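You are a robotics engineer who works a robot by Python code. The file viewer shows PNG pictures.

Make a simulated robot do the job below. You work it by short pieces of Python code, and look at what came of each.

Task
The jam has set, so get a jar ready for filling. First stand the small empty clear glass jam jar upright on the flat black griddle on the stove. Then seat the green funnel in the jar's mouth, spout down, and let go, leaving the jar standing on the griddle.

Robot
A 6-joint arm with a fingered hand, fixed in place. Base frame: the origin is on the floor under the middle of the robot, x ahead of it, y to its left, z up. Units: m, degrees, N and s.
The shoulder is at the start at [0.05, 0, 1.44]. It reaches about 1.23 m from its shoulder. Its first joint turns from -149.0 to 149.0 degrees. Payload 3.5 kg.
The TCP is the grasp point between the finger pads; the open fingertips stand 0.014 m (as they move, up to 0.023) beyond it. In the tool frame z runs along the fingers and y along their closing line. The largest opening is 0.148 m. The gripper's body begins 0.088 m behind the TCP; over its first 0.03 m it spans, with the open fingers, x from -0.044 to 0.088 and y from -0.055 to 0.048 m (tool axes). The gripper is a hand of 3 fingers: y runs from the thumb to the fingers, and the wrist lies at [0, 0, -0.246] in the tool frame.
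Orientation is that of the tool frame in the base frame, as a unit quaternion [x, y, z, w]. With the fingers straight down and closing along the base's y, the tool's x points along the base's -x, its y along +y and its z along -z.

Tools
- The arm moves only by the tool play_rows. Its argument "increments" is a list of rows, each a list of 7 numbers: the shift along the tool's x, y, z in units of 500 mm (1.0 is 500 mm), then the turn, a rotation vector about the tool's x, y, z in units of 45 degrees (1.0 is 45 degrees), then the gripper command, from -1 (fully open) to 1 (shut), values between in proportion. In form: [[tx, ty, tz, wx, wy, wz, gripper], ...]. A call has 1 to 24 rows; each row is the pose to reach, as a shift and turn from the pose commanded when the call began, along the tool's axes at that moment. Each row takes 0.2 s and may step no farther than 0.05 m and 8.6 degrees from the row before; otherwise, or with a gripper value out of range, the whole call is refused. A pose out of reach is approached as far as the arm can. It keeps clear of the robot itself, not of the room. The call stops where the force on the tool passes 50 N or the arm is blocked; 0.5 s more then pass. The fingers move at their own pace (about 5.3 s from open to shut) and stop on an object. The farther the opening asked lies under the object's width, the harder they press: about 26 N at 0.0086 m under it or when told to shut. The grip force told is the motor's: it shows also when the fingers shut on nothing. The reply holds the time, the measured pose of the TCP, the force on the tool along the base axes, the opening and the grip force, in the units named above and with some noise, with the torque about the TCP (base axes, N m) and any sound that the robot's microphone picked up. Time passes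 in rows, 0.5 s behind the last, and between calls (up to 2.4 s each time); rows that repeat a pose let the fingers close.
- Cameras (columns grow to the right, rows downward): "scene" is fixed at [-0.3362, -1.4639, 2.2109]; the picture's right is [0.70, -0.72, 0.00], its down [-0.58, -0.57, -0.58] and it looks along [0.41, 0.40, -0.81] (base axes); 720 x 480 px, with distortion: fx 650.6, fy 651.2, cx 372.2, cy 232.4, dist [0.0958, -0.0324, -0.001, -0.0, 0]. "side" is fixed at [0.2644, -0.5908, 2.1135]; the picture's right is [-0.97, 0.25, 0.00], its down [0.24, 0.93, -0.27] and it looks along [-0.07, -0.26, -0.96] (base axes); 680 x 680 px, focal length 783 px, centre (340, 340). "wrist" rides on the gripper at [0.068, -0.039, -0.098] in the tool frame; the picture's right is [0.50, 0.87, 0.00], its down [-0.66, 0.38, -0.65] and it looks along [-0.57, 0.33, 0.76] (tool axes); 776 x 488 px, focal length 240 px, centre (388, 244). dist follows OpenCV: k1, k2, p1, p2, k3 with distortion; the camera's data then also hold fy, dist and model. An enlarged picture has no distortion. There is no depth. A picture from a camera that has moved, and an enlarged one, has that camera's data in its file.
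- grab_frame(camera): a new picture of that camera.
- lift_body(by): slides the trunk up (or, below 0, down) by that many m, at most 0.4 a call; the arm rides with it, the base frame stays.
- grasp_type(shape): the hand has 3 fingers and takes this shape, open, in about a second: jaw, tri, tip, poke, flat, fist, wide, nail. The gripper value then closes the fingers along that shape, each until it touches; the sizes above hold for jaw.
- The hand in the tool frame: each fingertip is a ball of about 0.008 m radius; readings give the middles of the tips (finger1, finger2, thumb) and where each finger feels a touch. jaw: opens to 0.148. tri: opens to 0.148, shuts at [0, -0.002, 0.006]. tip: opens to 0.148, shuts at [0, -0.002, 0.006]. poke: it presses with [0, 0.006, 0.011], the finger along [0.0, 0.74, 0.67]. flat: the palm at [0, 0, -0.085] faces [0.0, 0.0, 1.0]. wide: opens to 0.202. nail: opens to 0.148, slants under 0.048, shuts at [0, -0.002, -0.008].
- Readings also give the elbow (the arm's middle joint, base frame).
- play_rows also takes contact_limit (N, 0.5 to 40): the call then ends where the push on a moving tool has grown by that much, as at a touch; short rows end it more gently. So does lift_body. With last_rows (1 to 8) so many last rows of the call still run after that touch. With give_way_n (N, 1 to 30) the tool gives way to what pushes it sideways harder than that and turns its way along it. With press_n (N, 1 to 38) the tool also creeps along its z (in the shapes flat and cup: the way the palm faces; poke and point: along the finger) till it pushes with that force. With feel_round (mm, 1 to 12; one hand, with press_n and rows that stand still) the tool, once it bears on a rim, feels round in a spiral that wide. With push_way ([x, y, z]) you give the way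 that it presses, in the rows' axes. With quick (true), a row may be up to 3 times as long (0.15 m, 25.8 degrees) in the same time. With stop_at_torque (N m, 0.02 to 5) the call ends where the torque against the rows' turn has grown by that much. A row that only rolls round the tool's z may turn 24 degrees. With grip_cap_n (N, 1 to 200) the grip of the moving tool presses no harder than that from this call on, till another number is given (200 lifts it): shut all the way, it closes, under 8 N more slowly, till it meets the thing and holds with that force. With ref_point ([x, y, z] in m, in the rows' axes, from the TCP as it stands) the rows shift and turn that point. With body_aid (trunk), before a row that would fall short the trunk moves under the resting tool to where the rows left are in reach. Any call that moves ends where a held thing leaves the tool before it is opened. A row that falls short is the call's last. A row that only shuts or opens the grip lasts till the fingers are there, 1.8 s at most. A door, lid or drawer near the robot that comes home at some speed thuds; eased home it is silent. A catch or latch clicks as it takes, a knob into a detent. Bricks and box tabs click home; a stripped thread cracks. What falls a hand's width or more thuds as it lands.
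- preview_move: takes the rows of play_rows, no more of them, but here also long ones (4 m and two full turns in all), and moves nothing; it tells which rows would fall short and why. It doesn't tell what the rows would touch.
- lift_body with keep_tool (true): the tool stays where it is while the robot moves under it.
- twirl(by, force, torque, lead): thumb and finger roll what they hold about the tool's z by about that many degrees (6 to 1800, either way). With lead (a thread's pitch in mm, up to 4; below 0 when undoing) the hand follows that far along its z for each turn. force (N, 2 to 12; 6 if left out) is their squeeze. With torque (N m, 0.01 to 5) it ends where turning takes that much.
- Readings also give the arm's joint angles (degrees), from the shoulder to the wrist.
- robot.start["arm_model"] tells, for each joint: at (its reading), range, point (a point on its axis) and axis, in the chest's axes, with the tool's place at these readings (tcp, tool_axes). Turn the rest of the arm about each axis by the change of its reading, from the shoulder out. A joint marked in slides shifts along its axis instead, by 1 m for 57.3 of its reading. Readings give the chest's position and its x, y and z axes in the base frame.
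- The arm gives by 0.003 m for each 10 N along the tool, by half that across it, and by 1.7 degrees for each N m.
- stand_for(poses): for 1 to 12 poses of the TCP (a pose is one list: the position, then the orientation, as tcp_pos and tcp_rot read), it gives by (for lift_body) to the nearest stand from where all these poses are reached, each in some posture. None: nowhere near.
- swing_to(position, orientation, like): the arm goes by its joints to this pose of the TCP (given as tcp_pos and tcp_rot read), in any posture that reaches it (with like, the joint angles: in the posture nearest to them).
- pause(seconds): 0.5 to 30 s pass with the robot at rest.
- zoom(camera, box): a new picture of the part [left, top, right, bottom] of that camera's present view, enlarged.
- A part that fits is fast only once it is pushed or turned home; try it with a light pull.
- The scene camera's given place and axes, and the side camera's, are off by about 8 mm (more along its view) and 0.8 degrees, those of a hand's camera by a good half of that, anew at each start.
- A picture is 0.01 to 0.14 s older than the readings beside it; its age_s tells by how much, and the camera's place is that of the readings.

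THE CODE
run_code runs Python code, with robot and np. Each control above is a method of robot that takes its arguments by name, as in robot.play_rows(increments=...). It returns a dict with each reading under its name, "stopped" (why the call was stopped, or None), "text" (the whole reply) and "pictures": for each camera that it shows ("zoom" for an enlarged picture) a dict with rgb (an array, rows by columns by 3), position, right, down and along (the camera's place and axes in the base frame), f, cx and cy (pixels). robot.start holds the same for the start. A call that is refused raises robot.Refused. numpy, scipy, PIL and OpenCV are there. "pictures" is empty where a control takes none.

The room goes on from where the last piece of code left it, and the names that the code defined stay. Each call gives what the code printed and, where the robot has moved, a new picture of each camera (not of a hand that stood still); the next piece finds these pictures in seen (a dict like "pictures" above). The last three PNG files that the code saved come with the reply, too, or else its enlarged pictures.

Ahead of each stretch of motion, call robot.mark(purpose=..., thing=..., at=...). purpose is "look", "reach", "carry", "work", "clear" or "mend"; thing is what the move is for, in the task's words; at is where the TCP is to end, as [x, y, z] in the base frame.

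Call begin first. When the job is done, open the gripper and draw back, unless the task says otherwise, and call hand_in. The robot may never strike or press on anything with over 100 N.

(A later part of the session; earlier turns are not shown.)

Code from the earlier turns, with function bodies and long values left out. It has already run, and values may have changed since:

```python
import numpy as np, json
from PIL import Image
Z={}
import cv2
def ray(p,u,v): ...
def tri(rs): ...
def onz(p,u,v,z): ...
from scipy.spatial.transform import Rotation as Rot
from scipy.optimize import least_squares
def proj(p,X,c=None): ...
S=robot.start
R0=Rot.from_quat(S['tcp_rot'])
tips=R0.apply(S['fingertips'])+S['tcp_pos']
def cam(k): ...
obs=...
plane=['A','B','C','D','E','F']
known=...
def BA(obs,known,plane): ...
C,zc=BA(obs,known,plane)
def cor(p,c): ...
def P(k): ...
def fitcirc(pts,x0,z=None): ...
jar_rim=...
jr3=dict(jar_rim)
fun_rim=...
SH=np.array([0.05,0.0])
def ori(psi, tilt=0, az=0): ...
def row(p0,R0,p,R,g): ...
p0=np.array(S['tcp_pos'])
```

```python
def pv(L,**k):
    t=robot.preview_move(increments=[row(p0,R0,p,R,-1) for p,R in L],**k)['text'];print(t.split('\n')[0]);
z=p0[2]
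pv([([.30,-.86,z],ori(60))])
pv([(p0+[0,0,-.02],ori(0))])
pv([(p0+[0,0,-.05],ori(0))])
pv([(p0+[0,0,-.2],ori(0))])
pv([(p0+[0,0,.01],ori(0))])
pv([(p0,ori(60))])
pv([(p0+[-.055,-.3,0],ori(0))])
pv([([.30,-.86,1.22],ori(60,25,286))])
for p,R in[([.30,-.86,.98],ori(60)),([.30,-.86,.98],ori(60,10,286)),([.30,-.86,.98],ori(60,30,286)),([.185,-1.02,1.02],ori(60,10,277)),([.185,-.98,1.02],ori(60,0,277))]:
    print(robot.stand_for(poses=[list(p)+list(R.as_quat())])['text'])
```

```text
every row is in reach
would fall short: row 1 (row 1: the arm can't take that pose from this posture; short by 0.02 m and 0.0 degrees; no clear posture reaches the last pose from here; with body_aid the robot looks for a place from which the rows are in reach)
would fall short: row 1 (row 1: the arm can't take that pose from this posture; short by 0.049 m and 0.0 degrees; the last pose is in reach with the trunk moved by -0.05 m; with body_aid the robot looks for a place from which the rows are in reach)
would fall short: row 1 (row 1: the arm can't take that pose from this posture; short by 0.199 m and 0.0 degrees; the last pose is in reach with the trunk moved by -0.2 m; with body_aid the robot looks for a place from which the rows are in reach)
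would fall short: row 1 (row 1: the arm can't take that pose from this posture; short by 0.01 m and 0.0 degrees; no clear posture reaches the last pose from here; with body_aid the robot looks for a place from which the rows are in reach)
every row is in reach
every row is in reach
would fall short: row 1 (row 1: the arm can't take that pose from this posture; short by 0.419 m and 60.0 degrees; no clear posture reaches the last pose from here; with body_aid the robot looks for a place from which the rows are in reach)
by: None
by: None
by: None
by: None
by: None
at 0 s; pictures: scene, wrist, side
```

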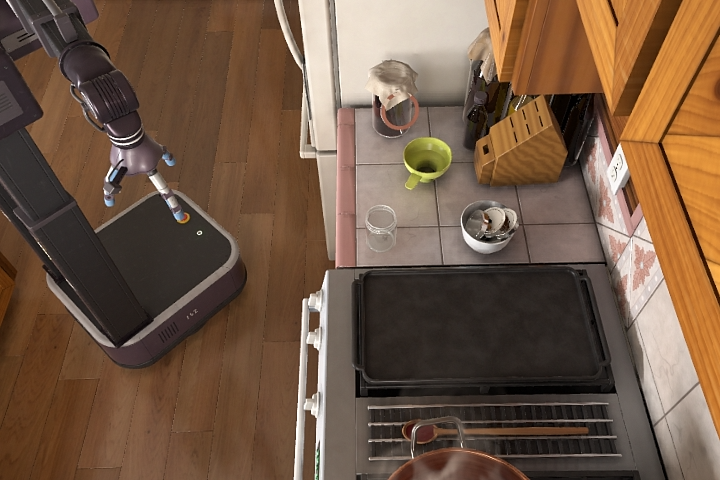

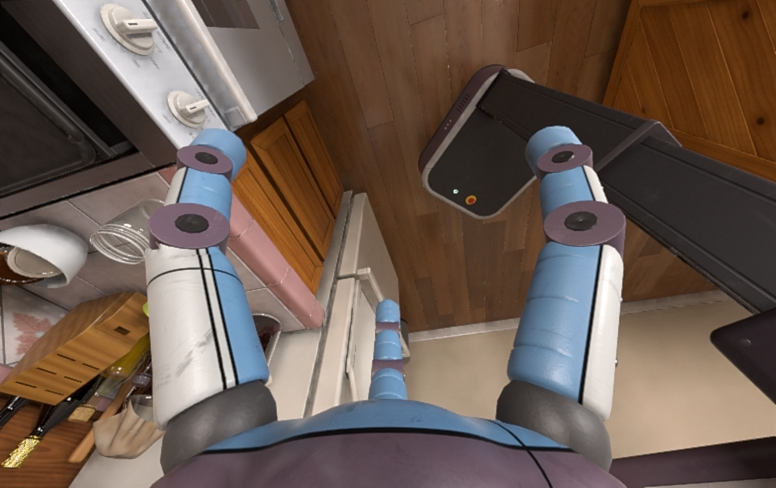

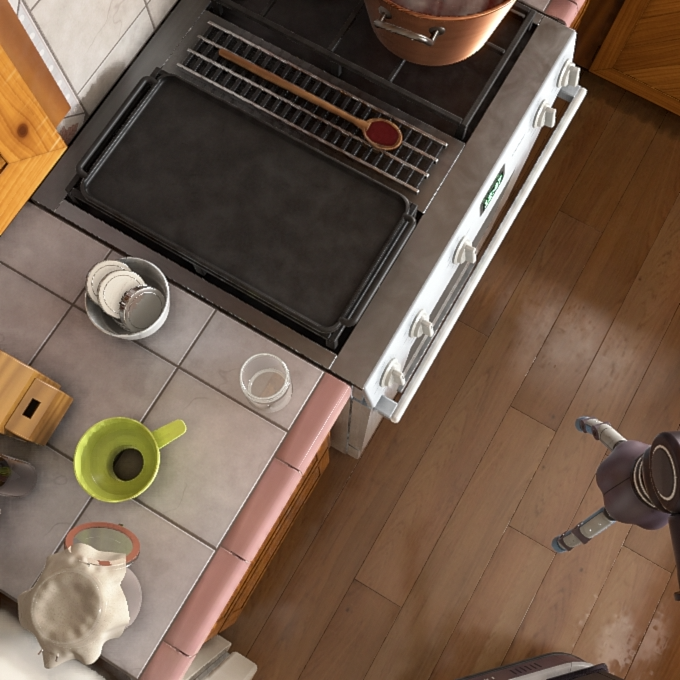

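```python
L=0.2456
def zt(t):return p0[2]+L*(1-np.cos(np.radians(t)))
for y,t in[(-0.98,0),(-.99,0),(-1.0,0),(-1.02,5),(-1.02,7),(-1.02,9),(-1.04,12),(-1.04,15)]:
    print(y,t,end=' ');pv([([.30,-.86,z],ori(60)),([.185,y,zt(t)],ori(60,t,277.5))])
U=np.array([.709,-.705,0]);V=np.array([.705,.709,0])
def uv(X):return np.array([X@U,X@V,X[2]])
for a,b in[((365,500),(146,94)),((592,128),(152,388)),((347,629),(119,50))]:
    print('griddle handle',tri([ray(P('side_gc'),*a),ray(P('sc_gc'),*b)]))
for zz in(.95,.96,.97):
    print(zz,'side inner rim',[uv(onz(P('side_gc'),*a,zz)) for a in[(0,357),(280,518),(358,490),(580,130)]])
    print(zz,'scene inner rim',[uv(onz(P('sc_gc'),*a,zz)) for a in[(500,62),(190,70),(154,110),(156,380),(400,422)]])
print('lid',tri([ray(P('side0'),103,543),ray(P('sc_back'),161,240)]))
print('lid near edge',tri([ray(P('side_tiles'),150,543),ray(P('sc_back'),165,291)]),tri([ray(P('side_tiles'),100,536),ray(P('sc_back'),165,291)]),tri([ray(P('side_tiles'),120,537),ray(P('sc_back'),185,285)]))
print('bigjar top',tri([ray(P('side0'),66,607),ray(P('sc_back'),142,146)]))
print('block corner',tri([ray(P('side_tiles'),49,275),ray(P('sc'),520,138)]))
print('block corner2',tri([ray(P('side0'),43,445),ray(P('sc'),493,112)]))
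print('cab corner',tri([ray(P('side0'),67,146),ray(P('sc0'),622,142)]))
print('cab2', [uv(onz(P('sc_back'),424,164,zz)) for zz in(1.3,1.37,1.45)])
FC=np.array([.5335,-.8005])
def rz(k,u,v):
    return [(round(zz,3),round(float(np.linalg.norm(onz(P(k),u,v,zz)[:2]-FC)),4)) for zz in np.arange(.915,.99,.01)]
for a in[('side_fun',145,350),('side_fun',300,195),('sc_fun',365,130),('sc_fun',365,167),('sc_fun',365,335),('side_fun',232,350),('sc_fun',360,228)]:print(a,np.array(rz(*a))[:,1])
Z['side_fun2']=robot.zoom(camera='side',box=[62,402,176,516])['pictures']['zoom']
def enh(k,name,crop=None,s=1):
    im=Z[k]['rgb'][...,1]
    if crop:im=im[crop[1]:crop[3],crop[0]:crop[2]]
    im=cv2.resize(im,None,fx=s,fy=s,interpolation=cv2.INTER_CUBIC)
    Image.fromarray(cv2.createCLAHE(4,(4,4)).apply(im)).save(name)
enh('side_fun2','a.png');enh('sc_fun','b.png',(200,70,540,420),2.4)
```

```text
-0.98 0 every row is in reach
-0.99 0 would fall short: row 2 (row 2: joint 2, 3 at its end (1 is at the shoulder); short by 0.011 m and 0.0 degrees; no clear posture reaches the last pose from here; with body_aid the robot looks for a place from which the rows are in reach)
-1.0 0 would fall short: row 2 (row 2: joint 2, 3 at its end (1 is at the shoulder); short by 0.024 m and 0.0 degrees; no clear posture reaches the last pose from here; with body_aid the robot looks for a place from which the rows are in reach)
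-1.02 5 would fall short: row 2 (row 2: joint 2, 3 at its end (1 is at the shoulder); short by 0.024 m and 1.0 degrees; no clear posture reaches the last pose from here; with body_aid the robot looks for a place from which the rows are in reach)
-1.02 7 would fall short: row 2 (row 2: joint 2, 3 at its end (1 is at the shoulder); short by 0.013 m and 0.0 degrees; no clear posture reaches the last pose from here; with body_aid the robot looks for a place from which the rows are in reach)
-1.02 9 every row is in reach
-1.04 12 would fall short: row 2 (row 2: the arm is stretched; short by 0.054 m and 4.0 degrees; no clear posture reaches the last pose from here; with body_aid the robot looks for a place from which the rows are in reach)
-1.04 15 would fall short: row 2 (row 2: the arm is stretched; short by 0.107 m and 7.0 degrees; no clear posture reaches the last pose from here; with body_aid the robot looks for a place from which the rows are in reach)
griddle handle (array([ 0.1687, -0.929 ,  0.9671]), [np.float64(0.001377069372000767), np.float64(0.0013770693720008204)])
griddle handle (array([ 0.0283, -1.0714,  0.9663]), [np.float64(0.001582878197807526), np.float64(0.0015828781978074293)])
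griddle handle (array([ 0.1894, -0.8821,  0.9436]), [np.float64(0.002106076137401781), np.float64(0.0021060761374017928)])
0.95 side inner rim [array([ 0.9471, -0.5197,  0.95  ]), array([ 0.8033, -0.5188,  0.95  ]), array([ 0.7807, -0.5468,  0.95  ]), array([ 0.7805, -0.7435,  0.95  ])]
0.95 scene inner rim [array([ 1.0074, -0.5108,  0.95  ]), array([ 0.8047, -0.5119,  0.95  ]), array([ 0.7807, -0.5414,  0.95  ]), array([ 0.7793, -0.7273,  0.95  ]), array([ 0.923 , -0.7572,  0.95  ])]
0.96 side inner rim [array([ 0.9441, -0.5173,  0.96  ]), array([ 0.8016, -0.5164,  0.96  ]), array([ 0.7792, -0.5442,  0.96  ]), array([ 0.779 , -0.7391,  0.96  ])]
0.96 scene inner rim [array([ 1.0057, -0.5169,  0.96  ]), array([ 0.8046, -0.5179,  0.96  ]), array([ 0.7808, -0.5471,  0.96  ]), array([ 0.7794, -0.7316,  0.96  ]), array([ 0.9219, -0.7613,  0.96  ])]
0.97 side inner rim [array([ 0.9411, -0.5149,  0.97  ]), array([ 0.7999, -0.514 ,  0.97  ]), array([ 0.7776, -0.5415,  0.97  ]), array([ 0.7774, -0.7347,  0.97  ])]
0.97 scene inner rim [array([ 1.0039, -0.5229,  0.97  ]), array([ 0.8045, -0.5239,  0.97  ]), array([ 0.7809, -0.5529,  0.97  ]), array([ 0.7795, -0.7359,  0.97  ]), array([ 0.9209, -0.7654,  0.97  ])]
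lid (array([ 0.5549, -0.6853,  1.0451]), [np.float64(0.000586190928188841), np.float64(0.0005861909281889668)])
lid near edge (array([ 0.539 , -0.7061,  1.0044]), [np.float64(0.00026165918840746327), np.float64(0.00026165918840737187)]) (array([ 0.5558, -0.7103,  1.0034]), [np.float64(0.015869931143231673), np.float64(0.015869931143231604)]) (array([ 0.5572, -0.7147,  1.0048]), [np.float64(0.00011091202717080224), np.float64(0.00011091202717073811)])
bigjar top (array([ 0.6009, -0.6172,  1.0869]), [np.float64(0.0004201486044197938), np.float64(0.00042014860442008946)])
block corner (array([ 0.5906, -0.9103,  0.982 ]), [np.float64(0.011400856202799858), np.float64(0.01140085620280006)])
block corner2 (array([ 0.6507, -0.8598,  0.928 ]), [np.float64(0.0005059883330371182), np.float64(0.0005059883330369085)])
cab corner (array([ 0.5048, -1.177 ,  1.2924]), [np.float64(0.06888758761064172), np.float64(0.06888758761064169)])
cab2 [array([ 1.0572, -0.279 ,  1.3   ]), array([ 1.0366, -0.3556,  1.37  ]), array([ 1.0131, -0.4431,  1.45  ])]
('side_fun', 145, 350) [0.0601 0.0569 0.0537 0.0505 0.0474 0.0443 0.0412 0.0381]
('side_fun', 300, 195) [0.0552 0.053  0.0509 0.0489 0.047  0.0453 0.0437 0.0423]
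('sc_fun', 365, 130) [0.1048 0.0955 0.0863 0.077  0.0678 0.0585 0.0493 0.0401]
('sc_fun', 365, 167) [0.0829 0.0738 0.0647 0.0556 0.0466 0.0375 0.0284 0.0193]
('sc_fun', 365, 335) [0.0137 0.0216 0.0298 0.038  0.0463 0.0546 0.0629 0.0712]
('side_fun', 232, 350) [0.0331 0.0301 0.027  0.0241 0.0211 0.0183 0.0155 0.0129]
('sc_fun', 360, 228) [0.0472 0.0384 0.0296 0.0208 0.0121 0.0034 0.0057 0.0144]
at 0 s; pictures: scene, wrist, side, a.png, b.png
```

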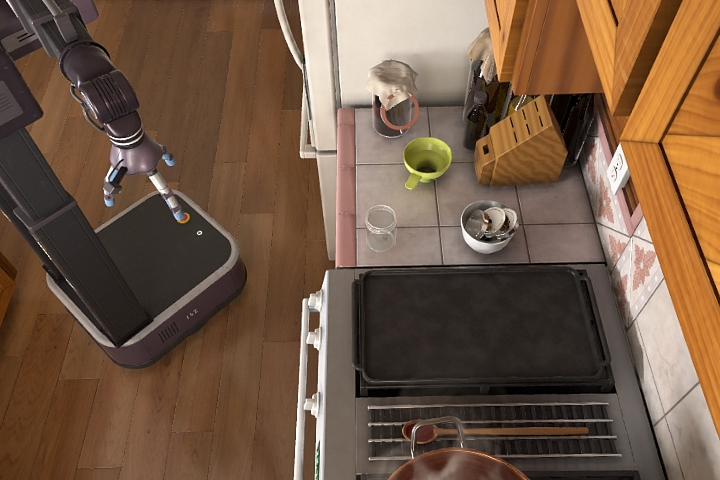

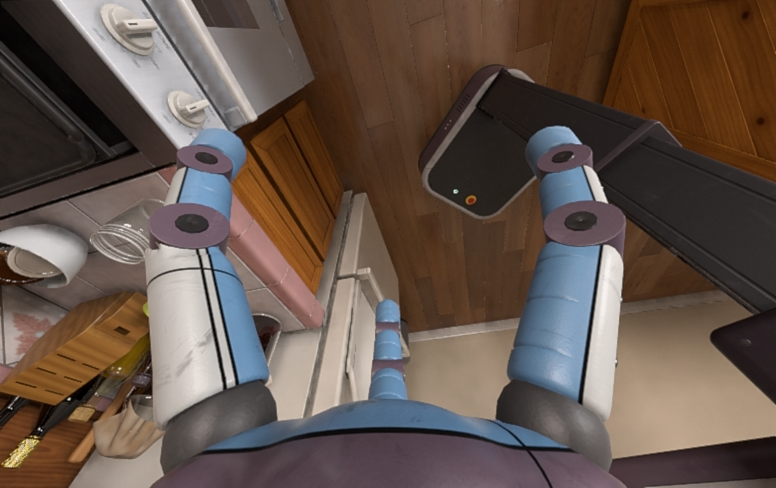

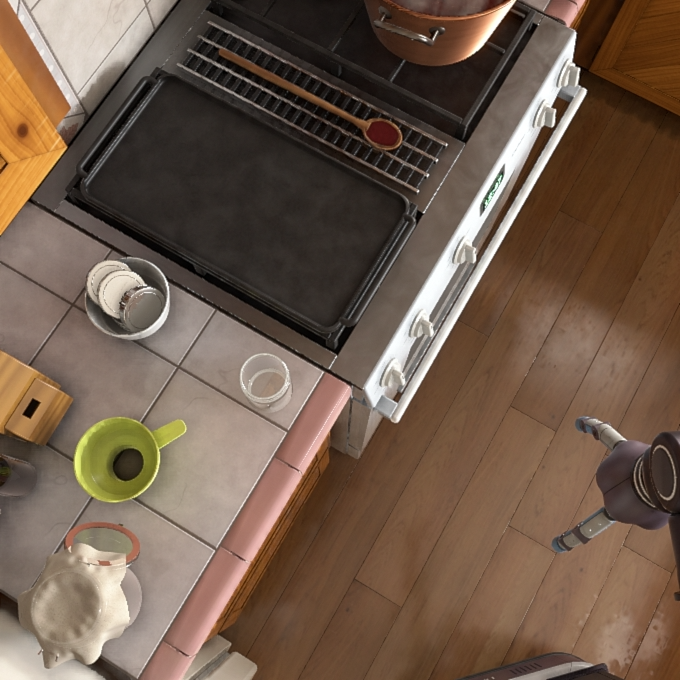

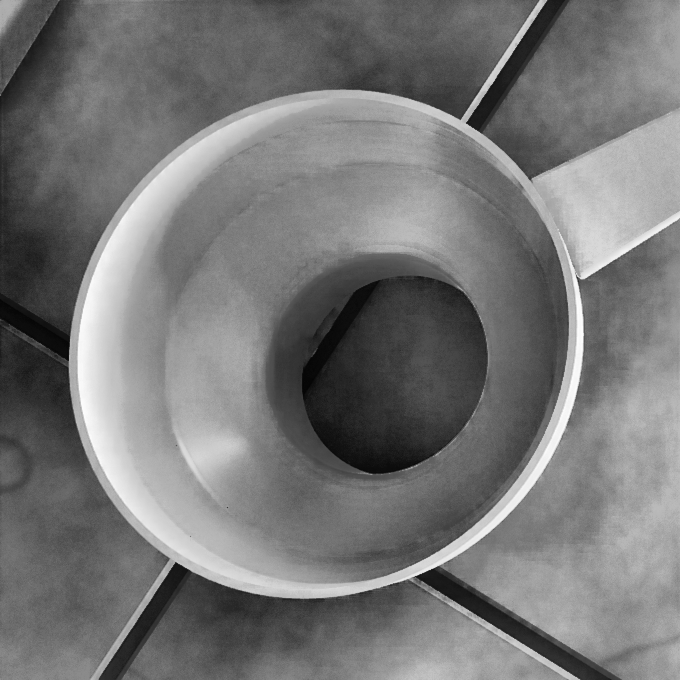

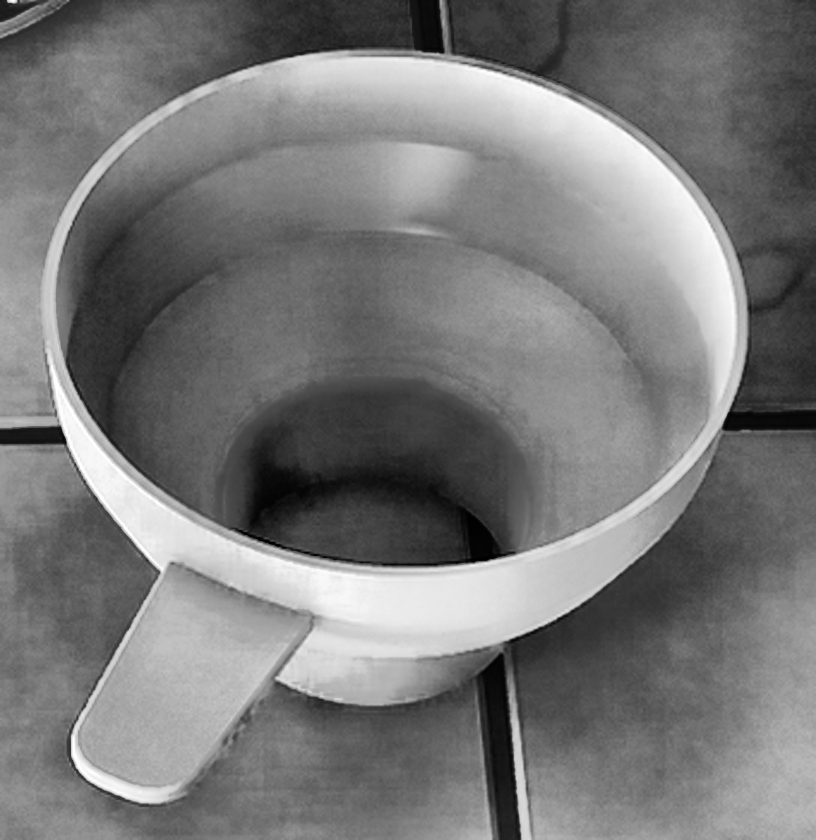

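```python
from scipy.spatial.transform import Slerp
cmd={'p':np.array([-0.0578,-0.5838,1.1944]),'R':ori(0),'g':-1.0}
def show(r):
    print(r['text']);return r
def plan(xy,R1,g1,n,via=None):
    p,R,g=cmd['p'],cmd['R'],cmd['g']
    zw=p[2]-L*R.apply([0,0,1])[2]
    sl=Slerp([0,1],Rot.concatenate([R,R1]));rows=[]
    for i in range(1,n+1):
        t=i/n;s=t*t*(3-2*t)
        Ri=sl(s)
        q=(1-s)*p[:2]+s*np.array(xy) if via is None else (1-s)**2*p[:2]+2*s*(1-s)*np.array(via)+s*s*np.array(xy)
        pi=np.r_[q,zw+L*Ri.apply([0,0,1])[2]]
        rows.append([float(x) for x in row(p,R,pi,Ri,g+(g1-g)*min(1,t*1.3))])
    return rows,pi
def go(xy,R1,g1,n,via=None,**k):
    rows,pe=plan(xy,R1,g1,n,via)
    t=robot.preview_move(increments=rows)['text']
    assert t.startswith('every row'),t
    r=robot.play_rows(increments=rows,**k)
    cmd.update(p=pe,R=R1,g=g1);print('cmd',pe)
    return show(r)
RJ=ori(70,7.5,278)
JAR=np.array([.3013,-.8606])
SPOT=np.array([.189,-1.010])
print(np.linalg.norm((np.r_[SPOT,0]-L*RJ.apply([0,0,1]))[:2]-SH))
print(robot.preview_move(increments=plan(SPOT,RJ,-1,20)[0])['text'])
off=RJ.apply([0,0,.006])[:2]
robot.mark(purpose='reach',thing='small empty clear glass jam jar',at=[*(JAR-off),0.978])
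r=go(JAR-off,RJ,-0.6,16)
```

```text
0.9874628878079349
every row is in reach
fingertips at the last pose, as now bent (base frame): [[0.126, -1.063, 1.196], [0.175, -0.931, 1.179], [0.266, -1.038, 1.195]]
cmd [ 0.3012 -0.8598  1.1965]
t: 3.7
tcp_pos: [0.3015, -0.8605, 1.1962]
tcp_rot: [-0.571, 0.818, -0.059, -0.027]
ft_force: [-0.5, -0.1, -0.9]
ft_torque: [0.03, 0.0, -0.01]
grip_width: 0.1159
grip_force: 0.0
shape: jaw
fingertips: [[0.0583, 0.0342, 0.0067], [-0.0579, 0.0341, 0.0058], [-0.0003, -0.0664, 0.006]]
joint angles: [73.5, 0.0, 12.2, 12.2, -0.8, -82.6, 126.6]
elbow: [0.2641, -0.7343, 1.4381]
joints allow a turn about the tool's z of: [40.0, -290.0]
trunk travel left (down, up): [-0.955, 0.015]
chest position: [0.0002, 0.0005, 1.4393]
chest axes: [[1.0, 0.0, 0.0001], [0.0, 1.0, 0.0001], [-0.0001, -0.0001, 1.0]]
at 4 s; pictures: scene, wrist, side
```

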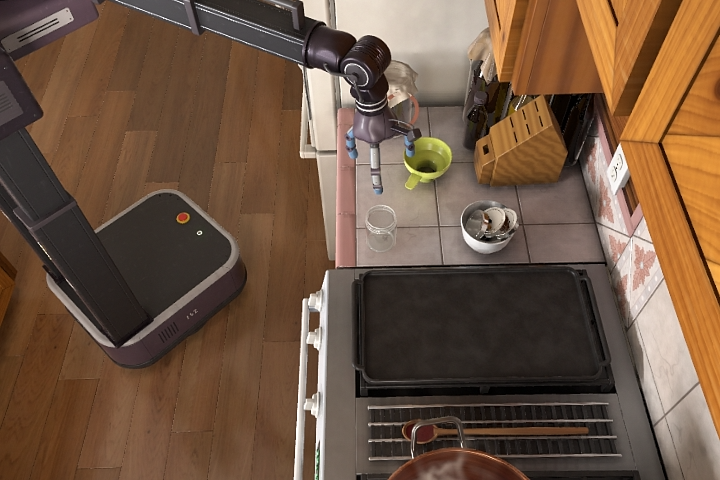

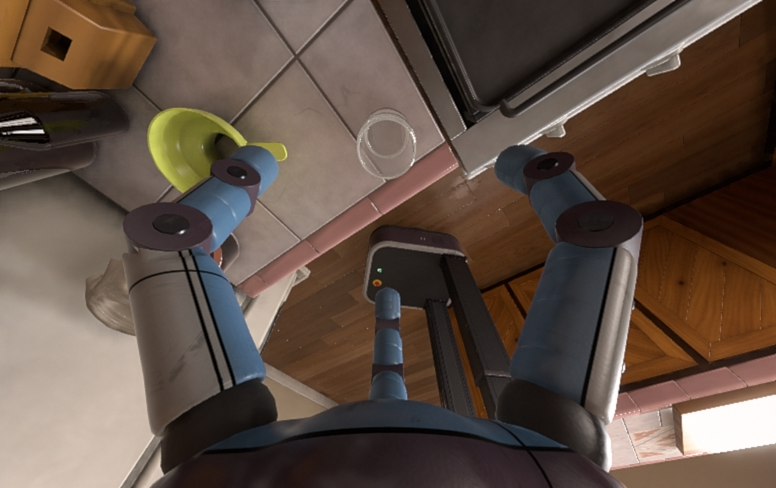

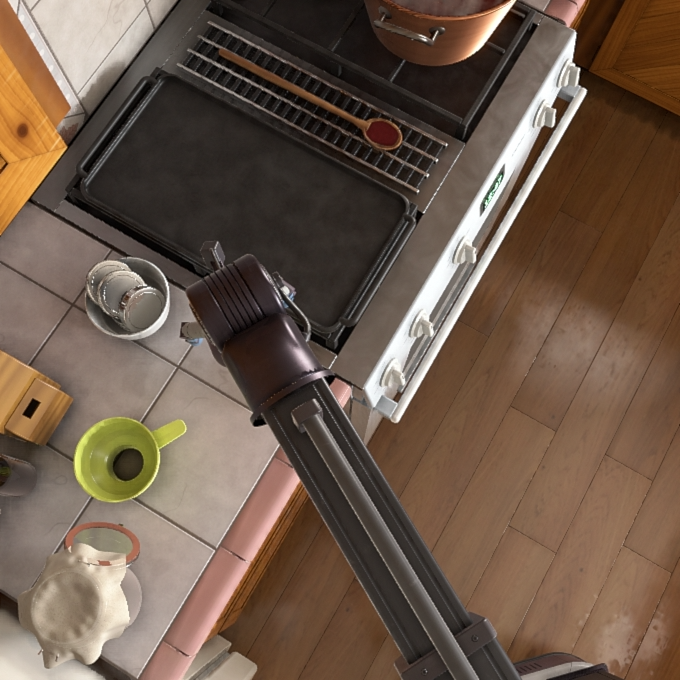

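```python
Z['wr3']=robot.zoom(camera='wrist',box=[270,35,520,192])['pictures']['zoom']
Z['wr4']=robot.zoom(camera='wrist',box=[100,70,320,208])['pictures']['zoom']
def circ(c,z,r,n=36):
    a=np.linspace(0,2*np.pi,n,endpoint=False);return np.c_[c[0]+r*np.cos(a),c[1]+r*np.sin(a),np.full(n,z)]
def overlay(k,pts,name):
    im=Z[k]['rgb'].copy()
    for u,v in proj(P(k),np.vstack(pts)):
        if abs(u)<3000 and abs(v)<3000:cv2.circle(im,(int(round(u)),int(round(v))),1,(255,0,0),-1)
    Image.fromarray(im).save(name)
overlay('wr3',[circ(JAR,1.0146,.0344),circ(JAR,.916,.0355),[[0.2882,-0.7898,0.9142],[0.2131,-0.8674,0.9138],[0.4321,-0.9324,0.914]]],'a.png')
overlay('wr4',[circ(FC,.9877,.0606),circ(FC,.914,.0245)],'b.png')
```

```text
at 4 s; pictures: a.png, b.png
```

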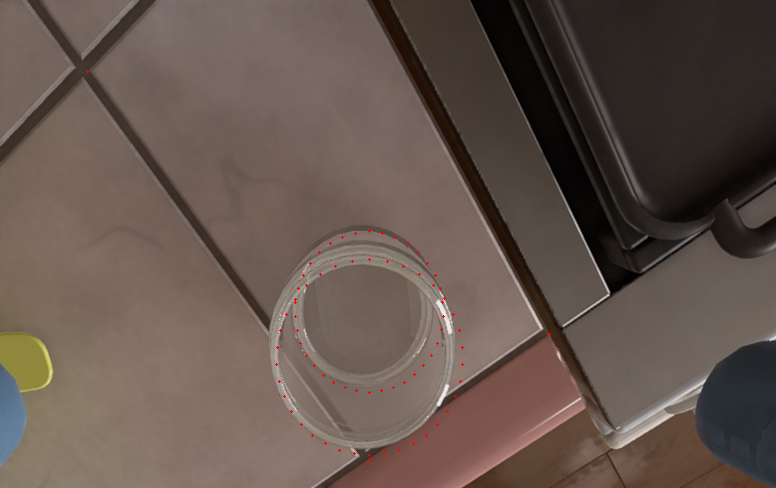

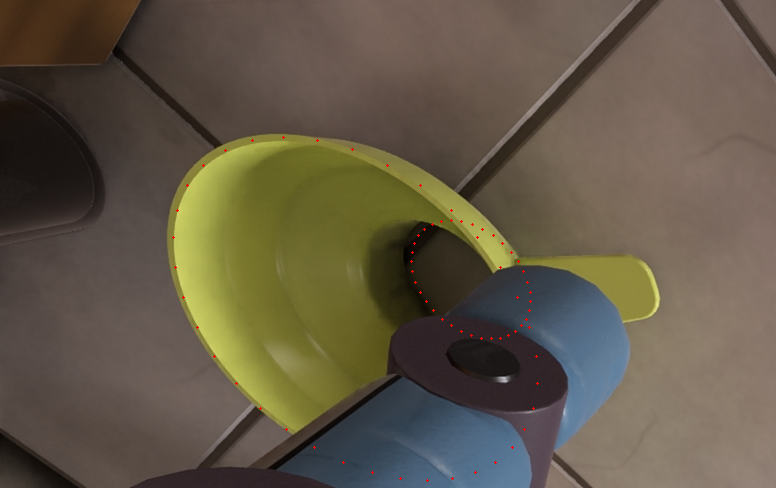

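```python
obs['A'].append(('wr3',365,456));obs['B'].append(('wr3',543,327));obs['C'].append(('wr3',82,70))
obs['st']=[('wr3',609,295),('side_gc',347,629),('sc_gc',119,82)]
obs['D'].append(('wr5',303,240));Z['wr5']=seen['wrist']
C,zc=BA(obs,known,plane)
jr3['wr3']=[(362,258),(273,355),(453,355),(362,449),(300,283),(425,283),(295,418),(432,417)]
print('jar rim3',fitcirc(jr3,[.31,-.86,1.02,.035]))
fun_rim['wr4']=[(167,230),(200,158),(270,134),(350,145),(200,339),(270,423)]
print('fun rim',fitcirc(fun_rim,[.54,-.8,1.0,.06]))
jx=fitcirc(jr3,[.31,-.86,1.02,.035])[0]
print('jar inner',fitcirc({'wr3':[(362,265),(279,355),(446,355),(362,442)],'side_jar':[(325,179),(191,305),(312,432),(452,305)]},jx,jx[2]))
print('spout out',fitcirc({'sc_fun':[(358,364),(320,356),(400,351),(410,340)]},[.54,-.8,1.0,.03],zc))
```

```text
cost 17.683093164511565 zc 0.9095571116820826 0.001893013876757437
[[-0.001  -0.0016  0.0031]
 [ 0.0047 -0.002   0.0018]
 [-0.0007  0.0006 -0.0011]] [[ 0.6445  0.1325 -0.5608]
 [ 0.0378 -0.0556 -0.0323]
 [ 0.0769 -0.1409 -0.281 ]]
A [ 0.2898 -0.7906  0.9099] [0.0008 0.0008 0.0019]
B [ 0.2143 -0.869   0.9094] [0.0009 0.0009 0.0017]
C [ 0.4344 -0.9334  0.9096] [0.001  0.0011 0.0021]
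D [ 0.433  -0.6468  0.9096] [0.001  0.0008 0.0021]
E [ 0.3569 -1.0116  0.9093] [0.0013 0.0013 0.002 ]
F [ 0.578  -1.0773  0.9094] [0.0016 0.0016 0.0021]
g1 [-0.0128 -1.126   0.9214] [0.0016 0.0017 0.0029]
g2 [ 0.3283 -1.4659  0.9216] [0.0022 0.0024 0.0033]
g3 [-0.0368 -1.1493  0.9209] [0.0016 0.0017 0.003 ]
g4 [ 0.3047 -1.4897  0.9211] [0.0023 0.0024 0.0034]
spoon [ 0.251  -1.4673  0.9276] [0.0022 0.0023 0.0033]
p1 [ 0.4258 -0.6493  0.9086] [0.0012 0.0008 0.0023]
st [ 0.1871 -0.889   0.9101] [0.0009 0.0009 0.0019]
jar rim3 (array([ 0.3028, -0.8615,  1.0114,  0.0343]), np.float64(0.0010904142269522812))
fun rim (array([ 0.5359, -0.8014,  0.9847,  0.061 ]), np.float64(0.0022604479539838213))
jar inner (array([ 0.3028, -0.8613,  1.0114,  0.0313]), np.float64(0.0005225704971513513))
spout out (array([ 0.5357, -0.8017,  0.9096,  0.0278]), np.float64(0.00019215058259068954))
at 4 s; pictures: none, as the robot has not moved
```

```python
def lift(by,**k):
    z0=last['chest position'][2]
    r=robot.lift_body(by=by,**k)
    cmd['p']=cmd['p']+[0,0,by if r['stopped'] is None else r['chest position'][2]-z0]
    return show(r)
def show(r):
    global last
    last=r;print(r['text']);print('stopped:',r['stopped']);return r
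last=r
r=lift(-0.218)
assert r['stopped'] is None
r=show(robot.play_rows(increments=[[0,0,0,0,0,0,1]]*2,grip_cap_n=14));cmd['g']=1
```

```text
t: 6.6
tcp_pos: [0.3012, -0.8603, 0.978]
tcp_rot: [-0.572, 0.817, -0.059, -0.031]
ft_force: [-0.1, -0.2, 0.1]
ft_torque: [-0.01, 0.0, 0.01]
grip_width: 0.1181
grip_force: 0.0
shape: jaw
fingertips: [[0.0583, 0.0342, 0.0067], [-0.0579, 0.0341, 0.0058], [-0.0003, -0.0664, 0.006]]
joint angles: [73.4, 0.0, 12.1, 12.1, -1.3, -82.5, 126.7]
elbow: [0.2691, -0.7306, 1.2206]
trunk travel left (down, up): [-0.737, 0.233]
chest position: [0.0, 0.0002, 1.2222]
chest axes: [[1.0, 0.0, 0.0001], [0.0, 1.0, 0.0002], [-0.0001, -0.0002, 1.0]]
stopped: None
t: 11.9
tcp_pos: [0.3012, -0.8602, 0.9782]
tcp_rot: [-0.572, 0.817, -0.059, -0.03]
ft_force: [0.1, 0.8, -0.1]
mean force: [0.04, 0.06, -0.09]
ft_torque: [-0.02, -0.03, 0.0]
grip_width: 0.0003
grip_force: 3.0
shape: jaw
fingertips: [[0.0071, 0.004, 0.0055], [-0.0058, 0.0037, 0.0068], [0.0003, -0.0079, 0.0066]]
joint angles: [73.4, 0.0, 12.1, 12.1, -1.3, -82.5, 126.7]
elbow: [0.2705, -0.7303, 1.2216]
joints allow a turn about the tool's z of: [40.0, -290.0]
trunk travel left (down, up): [-0.737, 0.233]
chest position: [0.0, 0.0003, 1.2224]
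chest axes: [[1.0, 0.0, 0.0001], [0.0, 1.0, 0.0001], [-0.0001, -0.0001, 1.0]]
stopped: None
at 12 s; pictures: scene, wrist, side
```

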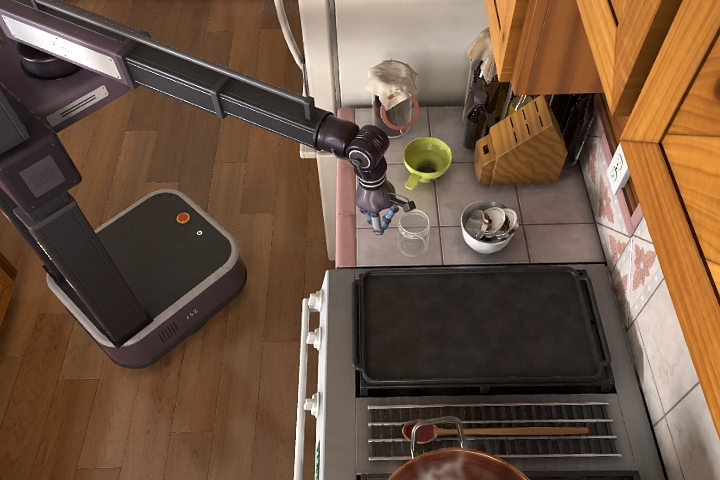

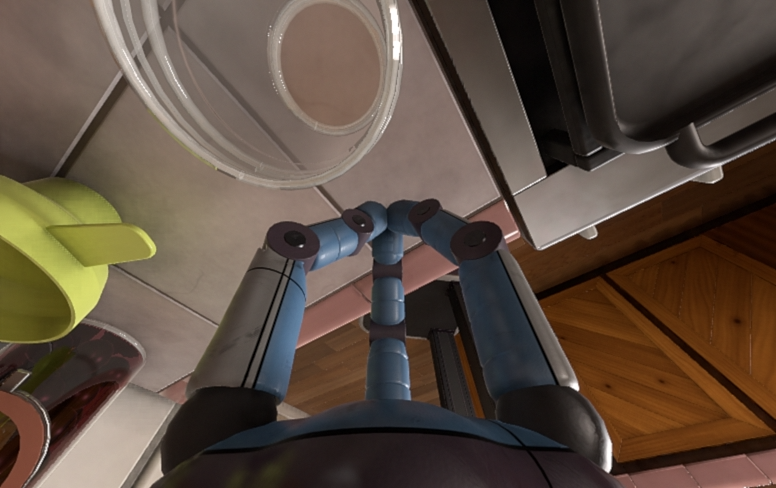

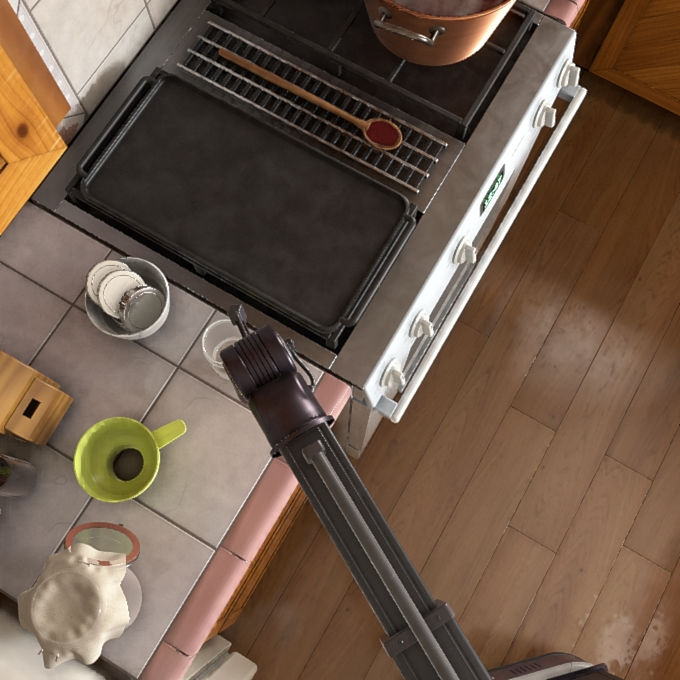

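```python
Z['wr6']=seen['wrist']
Z['sc_jar2']=robot.zoom(camera='scene',box=[350,190,470,270])['pictures']['zoom']
Z['side_jar2']=robot.zoom(camera='side',box=[170,290,284,404])['pictures']['zoom']
Z['wr7']=robot.zoom(camera='wrist',box=[80,0,420,214])['pictures']['zoom']
```

```text
at 12 s; pictures: 059_zoom.png, 060_zoom.png, 061_zoom.png
```

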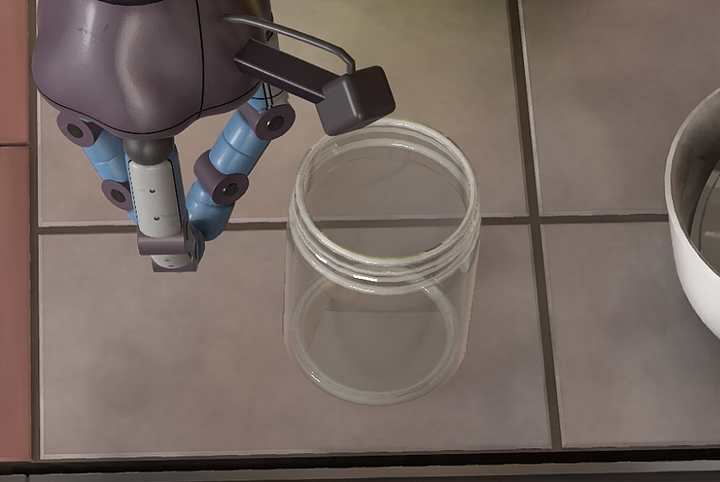

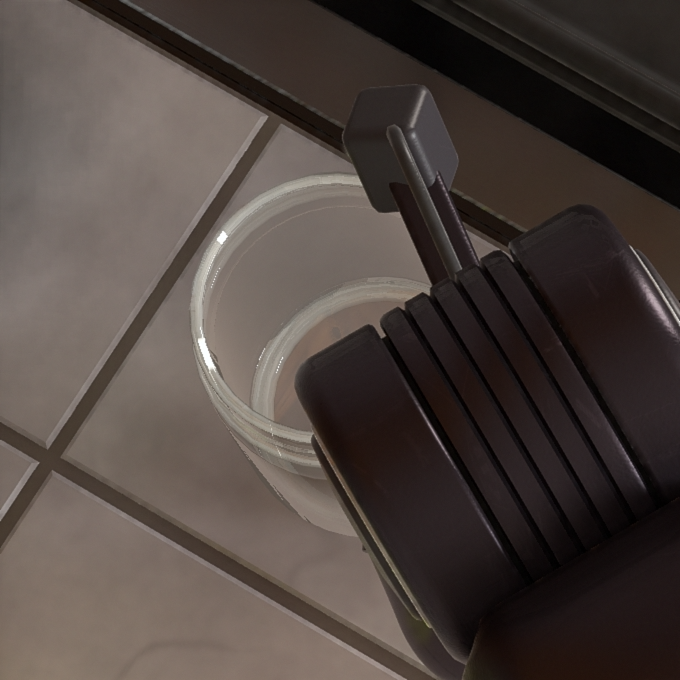

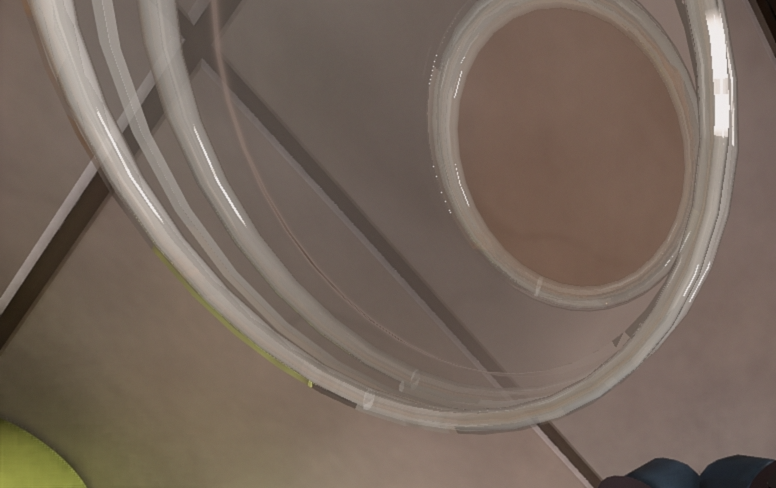

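```python
j2={'sc_jar2':[(388,119),(294,190),(480,192),(387,265),(452,139),(318,241),(455,242)],
'side_jar2':[(340,174),(195,312),(225,222),(230,408),(310,444)],
'wr7':[(42,0),(100,160),(200,297),(310,384),(470,430),(640,360),(725,200),(729,60)]}
print(fitcirc(j2,[.35,-.92,1.01,.035]))
for k in j2:print(k,fitcirc({k:j2[k]},[.35,-.92,1.01,.035],1.0114))
print('bowl',fitcirc({'sc':[(450,330),(548,258),(648,325),(550,405),(478,280)],'side_tiles':[(76,70),(170,140),(253,50),(230,112),(105,115)]},[.48,-1.05,.97,.06]))
```

```text
(array([ 0.3455, -0.9252,  1.0112,  0.0346]), np.float64(0.0016727551978404503))
sc_jar2 (array([ 0.3453, -0.9262,  1.0114,  0.0346]), np.float64(0.0009121819669844142))
side_jar2 (array([ 0.3447, -0.9251,  1.0114,  0.0345]), np.float64(0.0007424800690303754))
wr7 (array([ 0.3458, -0.9239,  1.0114,  0.0341]), np.float64(0.0006109158993737457))
bowl (array([ 0.4752, -1.0406,  0.991 ,  0.0634]), np.float64(0.004961125564236293))
at 12 s; pictures: none, as the robot has not moved
```

```python
JAR=np.array([.3455,-.9248])
robot.mark(purpose='mend',thing='small empty clear glass jam jar',at=[*(JAR-off),1.056])
lift(0.078)
rows,pe=plan(JAR-off+[0,.0004],RJ,-0.6,8)
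for x in rows:x[6]=-0.6
rows+= [rows[-1]]*11
print(robot.preview_move(increments=rows)['text'])
r=show(robot.play_rows(increments=rows));cmd.update(p=pe,g=-0.6)
Z['w']=robot.grab_frame(camera='wrist')['pictures']['wrist']
overlay('w',[circ(JAR,1.0114,.0344),circ(JAR,.912,.0355)],'a.png')
```

```text
t: 13.3
tcp_pos: [0.302, -0.8595, 1.0564]
tcp_rot: [-0.572, 0.818, -0.058, -0.031]
ft_force: [-0.4, 0.2, 0.2]
ft_torque: [-0.01, 0.0, 0.04]
grip_width: 0.0003
grip_force: 3.0
shape: jaw
fingertips: [[0.0071, 0.004, 0.0055], [-0.0058, 0.0037, 0.0068], [-0.0003, -0.0075, 0.0063]]
joint angles: [73.3, 0.0, 12.2, 12.2, -1.3, -82.5, 126.7]
elbow: [0.2687, -0.7313, 1.3007]
trunk travel left (down, up): [-0.815, 0.155]
chest position: [-0.0005, 0.0021, 1.2991]
chest axes: [[1.0, 0.0, 0.0001], [0.0, 1.0, 0.0001], [-0.0001, -0.0001, 1.0]]
stopped: None
every row is in reach
fingertips at the last pose, as now bent (base frame): [[0.34, -0.929, 1.051], [0.344, -0.917, 1.048], [0.352, -0.927, 1.051]]
t: 17.1
tcp_pos: [0.3455, -0.9235, 1.0565]
tcp_rot: [-0.572, 0.817, -0.059, -0.031]
ft_force: [0.8, -0.1, -0.4]
mean force: [-0.03, 0.07, 0.15]
ft_torque: [-0.02, -0.02, 0.02]
grip_width: 0.118
grip_force: 0.0
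shape: jaw
fingertips: [[0.0578, 0.0339, 0.0062], [-0.0577, 0.0339, 0.0062], [-0.0003, -0.067, 0.0056]]
joint angles: [71.8, 0.0, 14.3, 14.3, -1.5, -82.5, 128.3]
elbow: [0.3134, -0.7958, 1.3019]
joints allow a turn about the tool's z of: [40.0, -300.0]
trunk travel left (down, up): [-0.815, 0.155]
chest position: [-0.0005, 0.0021, 1.2988]
chest axes: [[1.0, 0.0, 0.0001], [0.0, 1.0, 0.0001], [-0.0001, -0.0001, 1.0]]
stopped: None
at 17 s; pictures: scene, wrist, side, a.png
```

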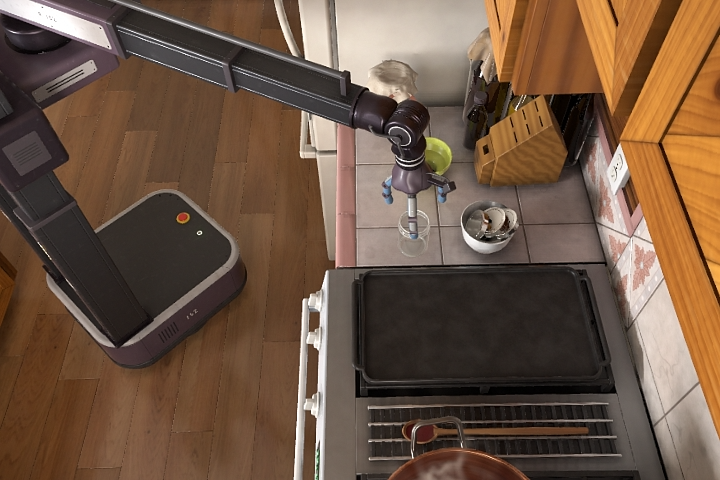

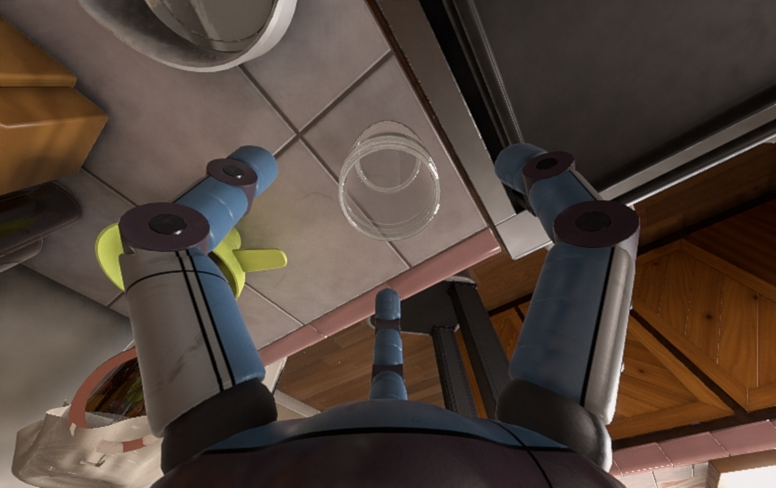

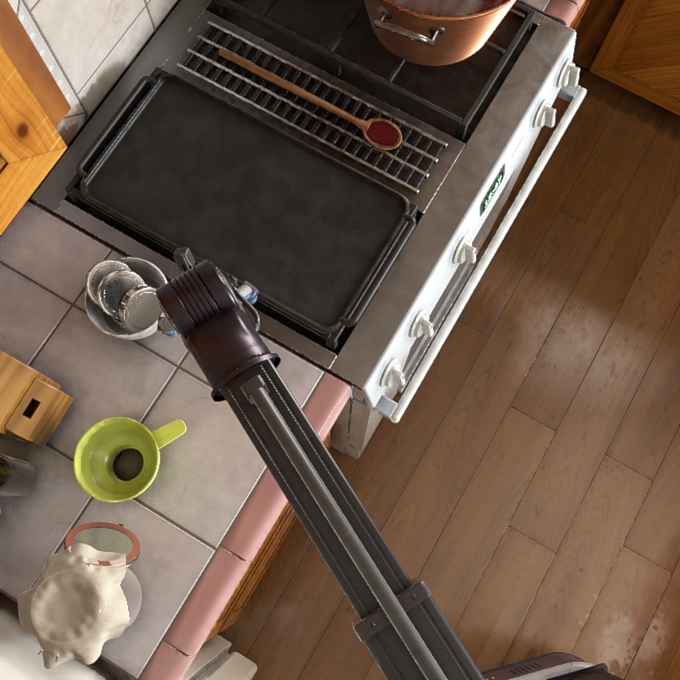

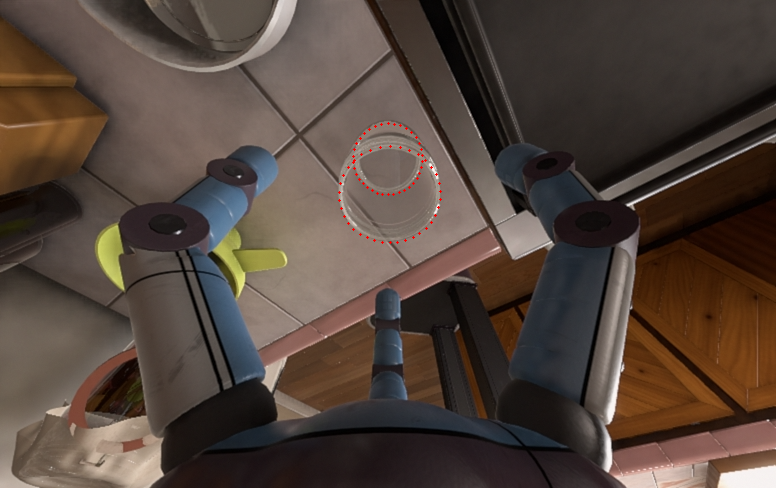

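```python
robot.mark(purpose='reach',thing='small empty clear glass jam jar',at=[*(JAR-off),0.978])
lift(-0.078)
Z['sc_t']=robot.zoom(camera='scene',box=[350,180,470,260])['pictures']['zoom']
```

```text
t: 18.5
tcp_pos: [0.3461, -0.9231, 0.9788]
tcp_rot: [-0.572, 0.817, -0.059, -0.031]
ft_force: [-1.4, 0.3, 0.9]
ft_torque: [-0.03, 0.02, 0.01]
grip_width: 0.118
grip_force: 0.1
shape: jaw
fingertips: [[0.0578, 0.0339, 0.0062], [-0.0577, 0.0339, 0.0062], [-0.0003, -0.067, 0.0056]]
joint angles: [71.9, 0.0, 14.3, 14.3, -1.5, -82.6, 128.2]
elbow: [0.3125, -0.7959, 1.2224]
trunk travel left (down, up): [-0.737, 0.233]
chest position: [0.0003, -0.0004, 1.2214]
chest axes: [[1.0, 0.0, 0.0], [0.0, 1.0, 0.0001], [0.0, -0.0001, 1.0]]
stopped: None
at 18 s; pictures: scene, wrist, side, 068_zoom.png
```

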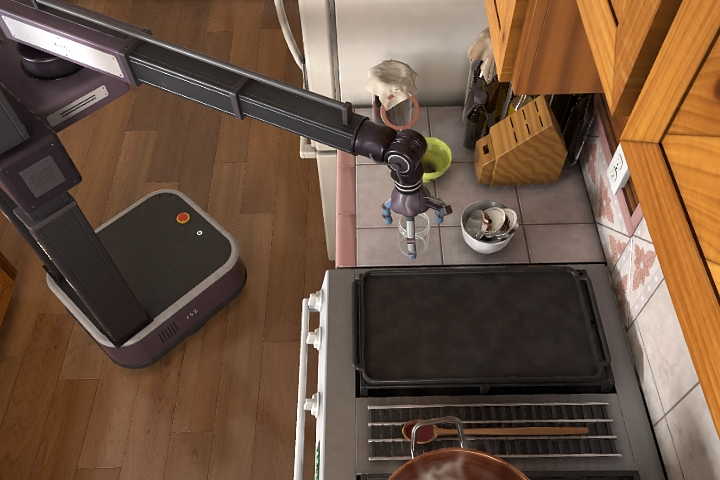

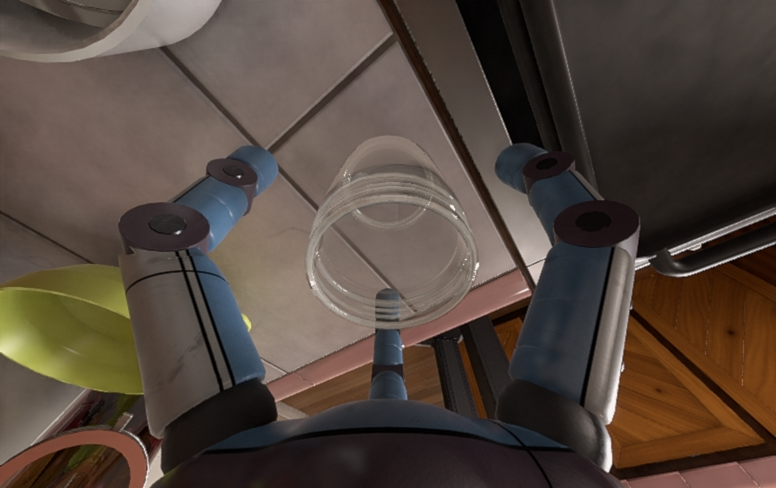

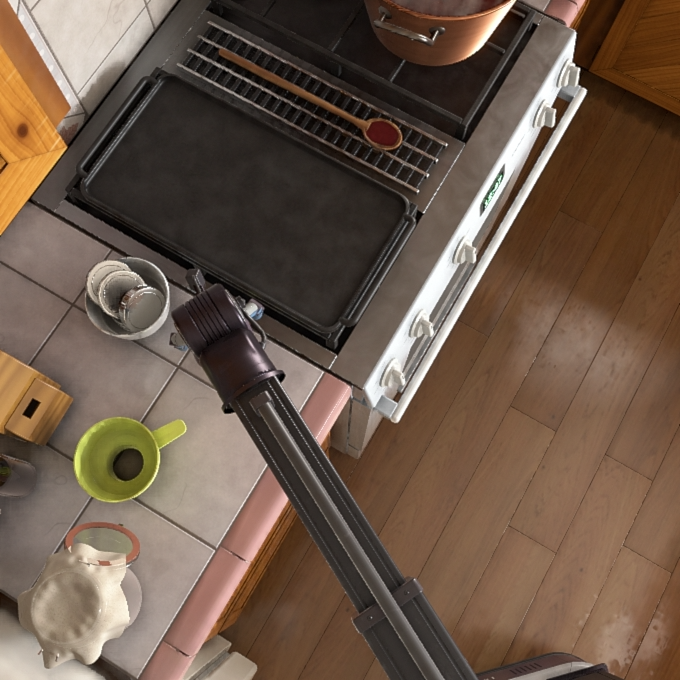

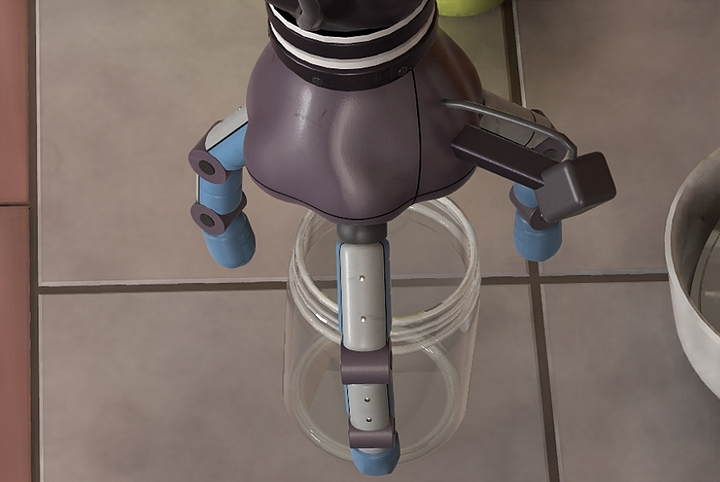

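```python
def gw(w):return 1-w/0.074
g=gw(0.066)
r=show(robot.play_rows(increments=[[0,0,0,0,0,0,g]]*3,grip_cap_n=14));cmd['g']=g
Z['sc_t']=robot.zoom(camera='scene',box=[350,180,470,260])['pictures']['zoom']
```

```text
t: 20.9
tcp_pos: [0.3462, -0.923, 0.979]
tcp_rot: [-0.572, 0.817, -0.058, -0.031]
ft_force: [-0.4, -0.4, 0.0]
mean force: [-0.12, 0.11, -0.07]
ft_torque: [-0.01, -0.04, -0.02]
grip_width: 0.0684
grip_force: 7.0
shape: jaw
fingertips: [[0.0338, 0.0193, 0.0046], [-0.0341, 0.0179, 0.0046], [-0.0008, -0.0453, 0.006]]
touch: [[0.0292, 0.0146, 0.0049], [-0.0283, 0.0158, 0.0064], [-0.0013, -0.039, 0.0048]]
joint angles: [71.9, 0.0, 14.3, 14.3, -1.5, -82.6, 128.2]
elbow: [0.3125, -0.7959, 1.2224]
joints allow a turn about the tool's z of: [40.0, -300.0]
trunk travel left (down, up): [-0.737, 0.233]
chest position: [0.0003, -0.0005, 1.2216]
chest axes: [[1.0, 0.0, 0.0001], [0.0, 1.0, 0.0001], [-0.0001, -0.0001, 1.0]]
stopped: None
at 21 s; pictures: scene, wrist, side, 071_zoom.png
```

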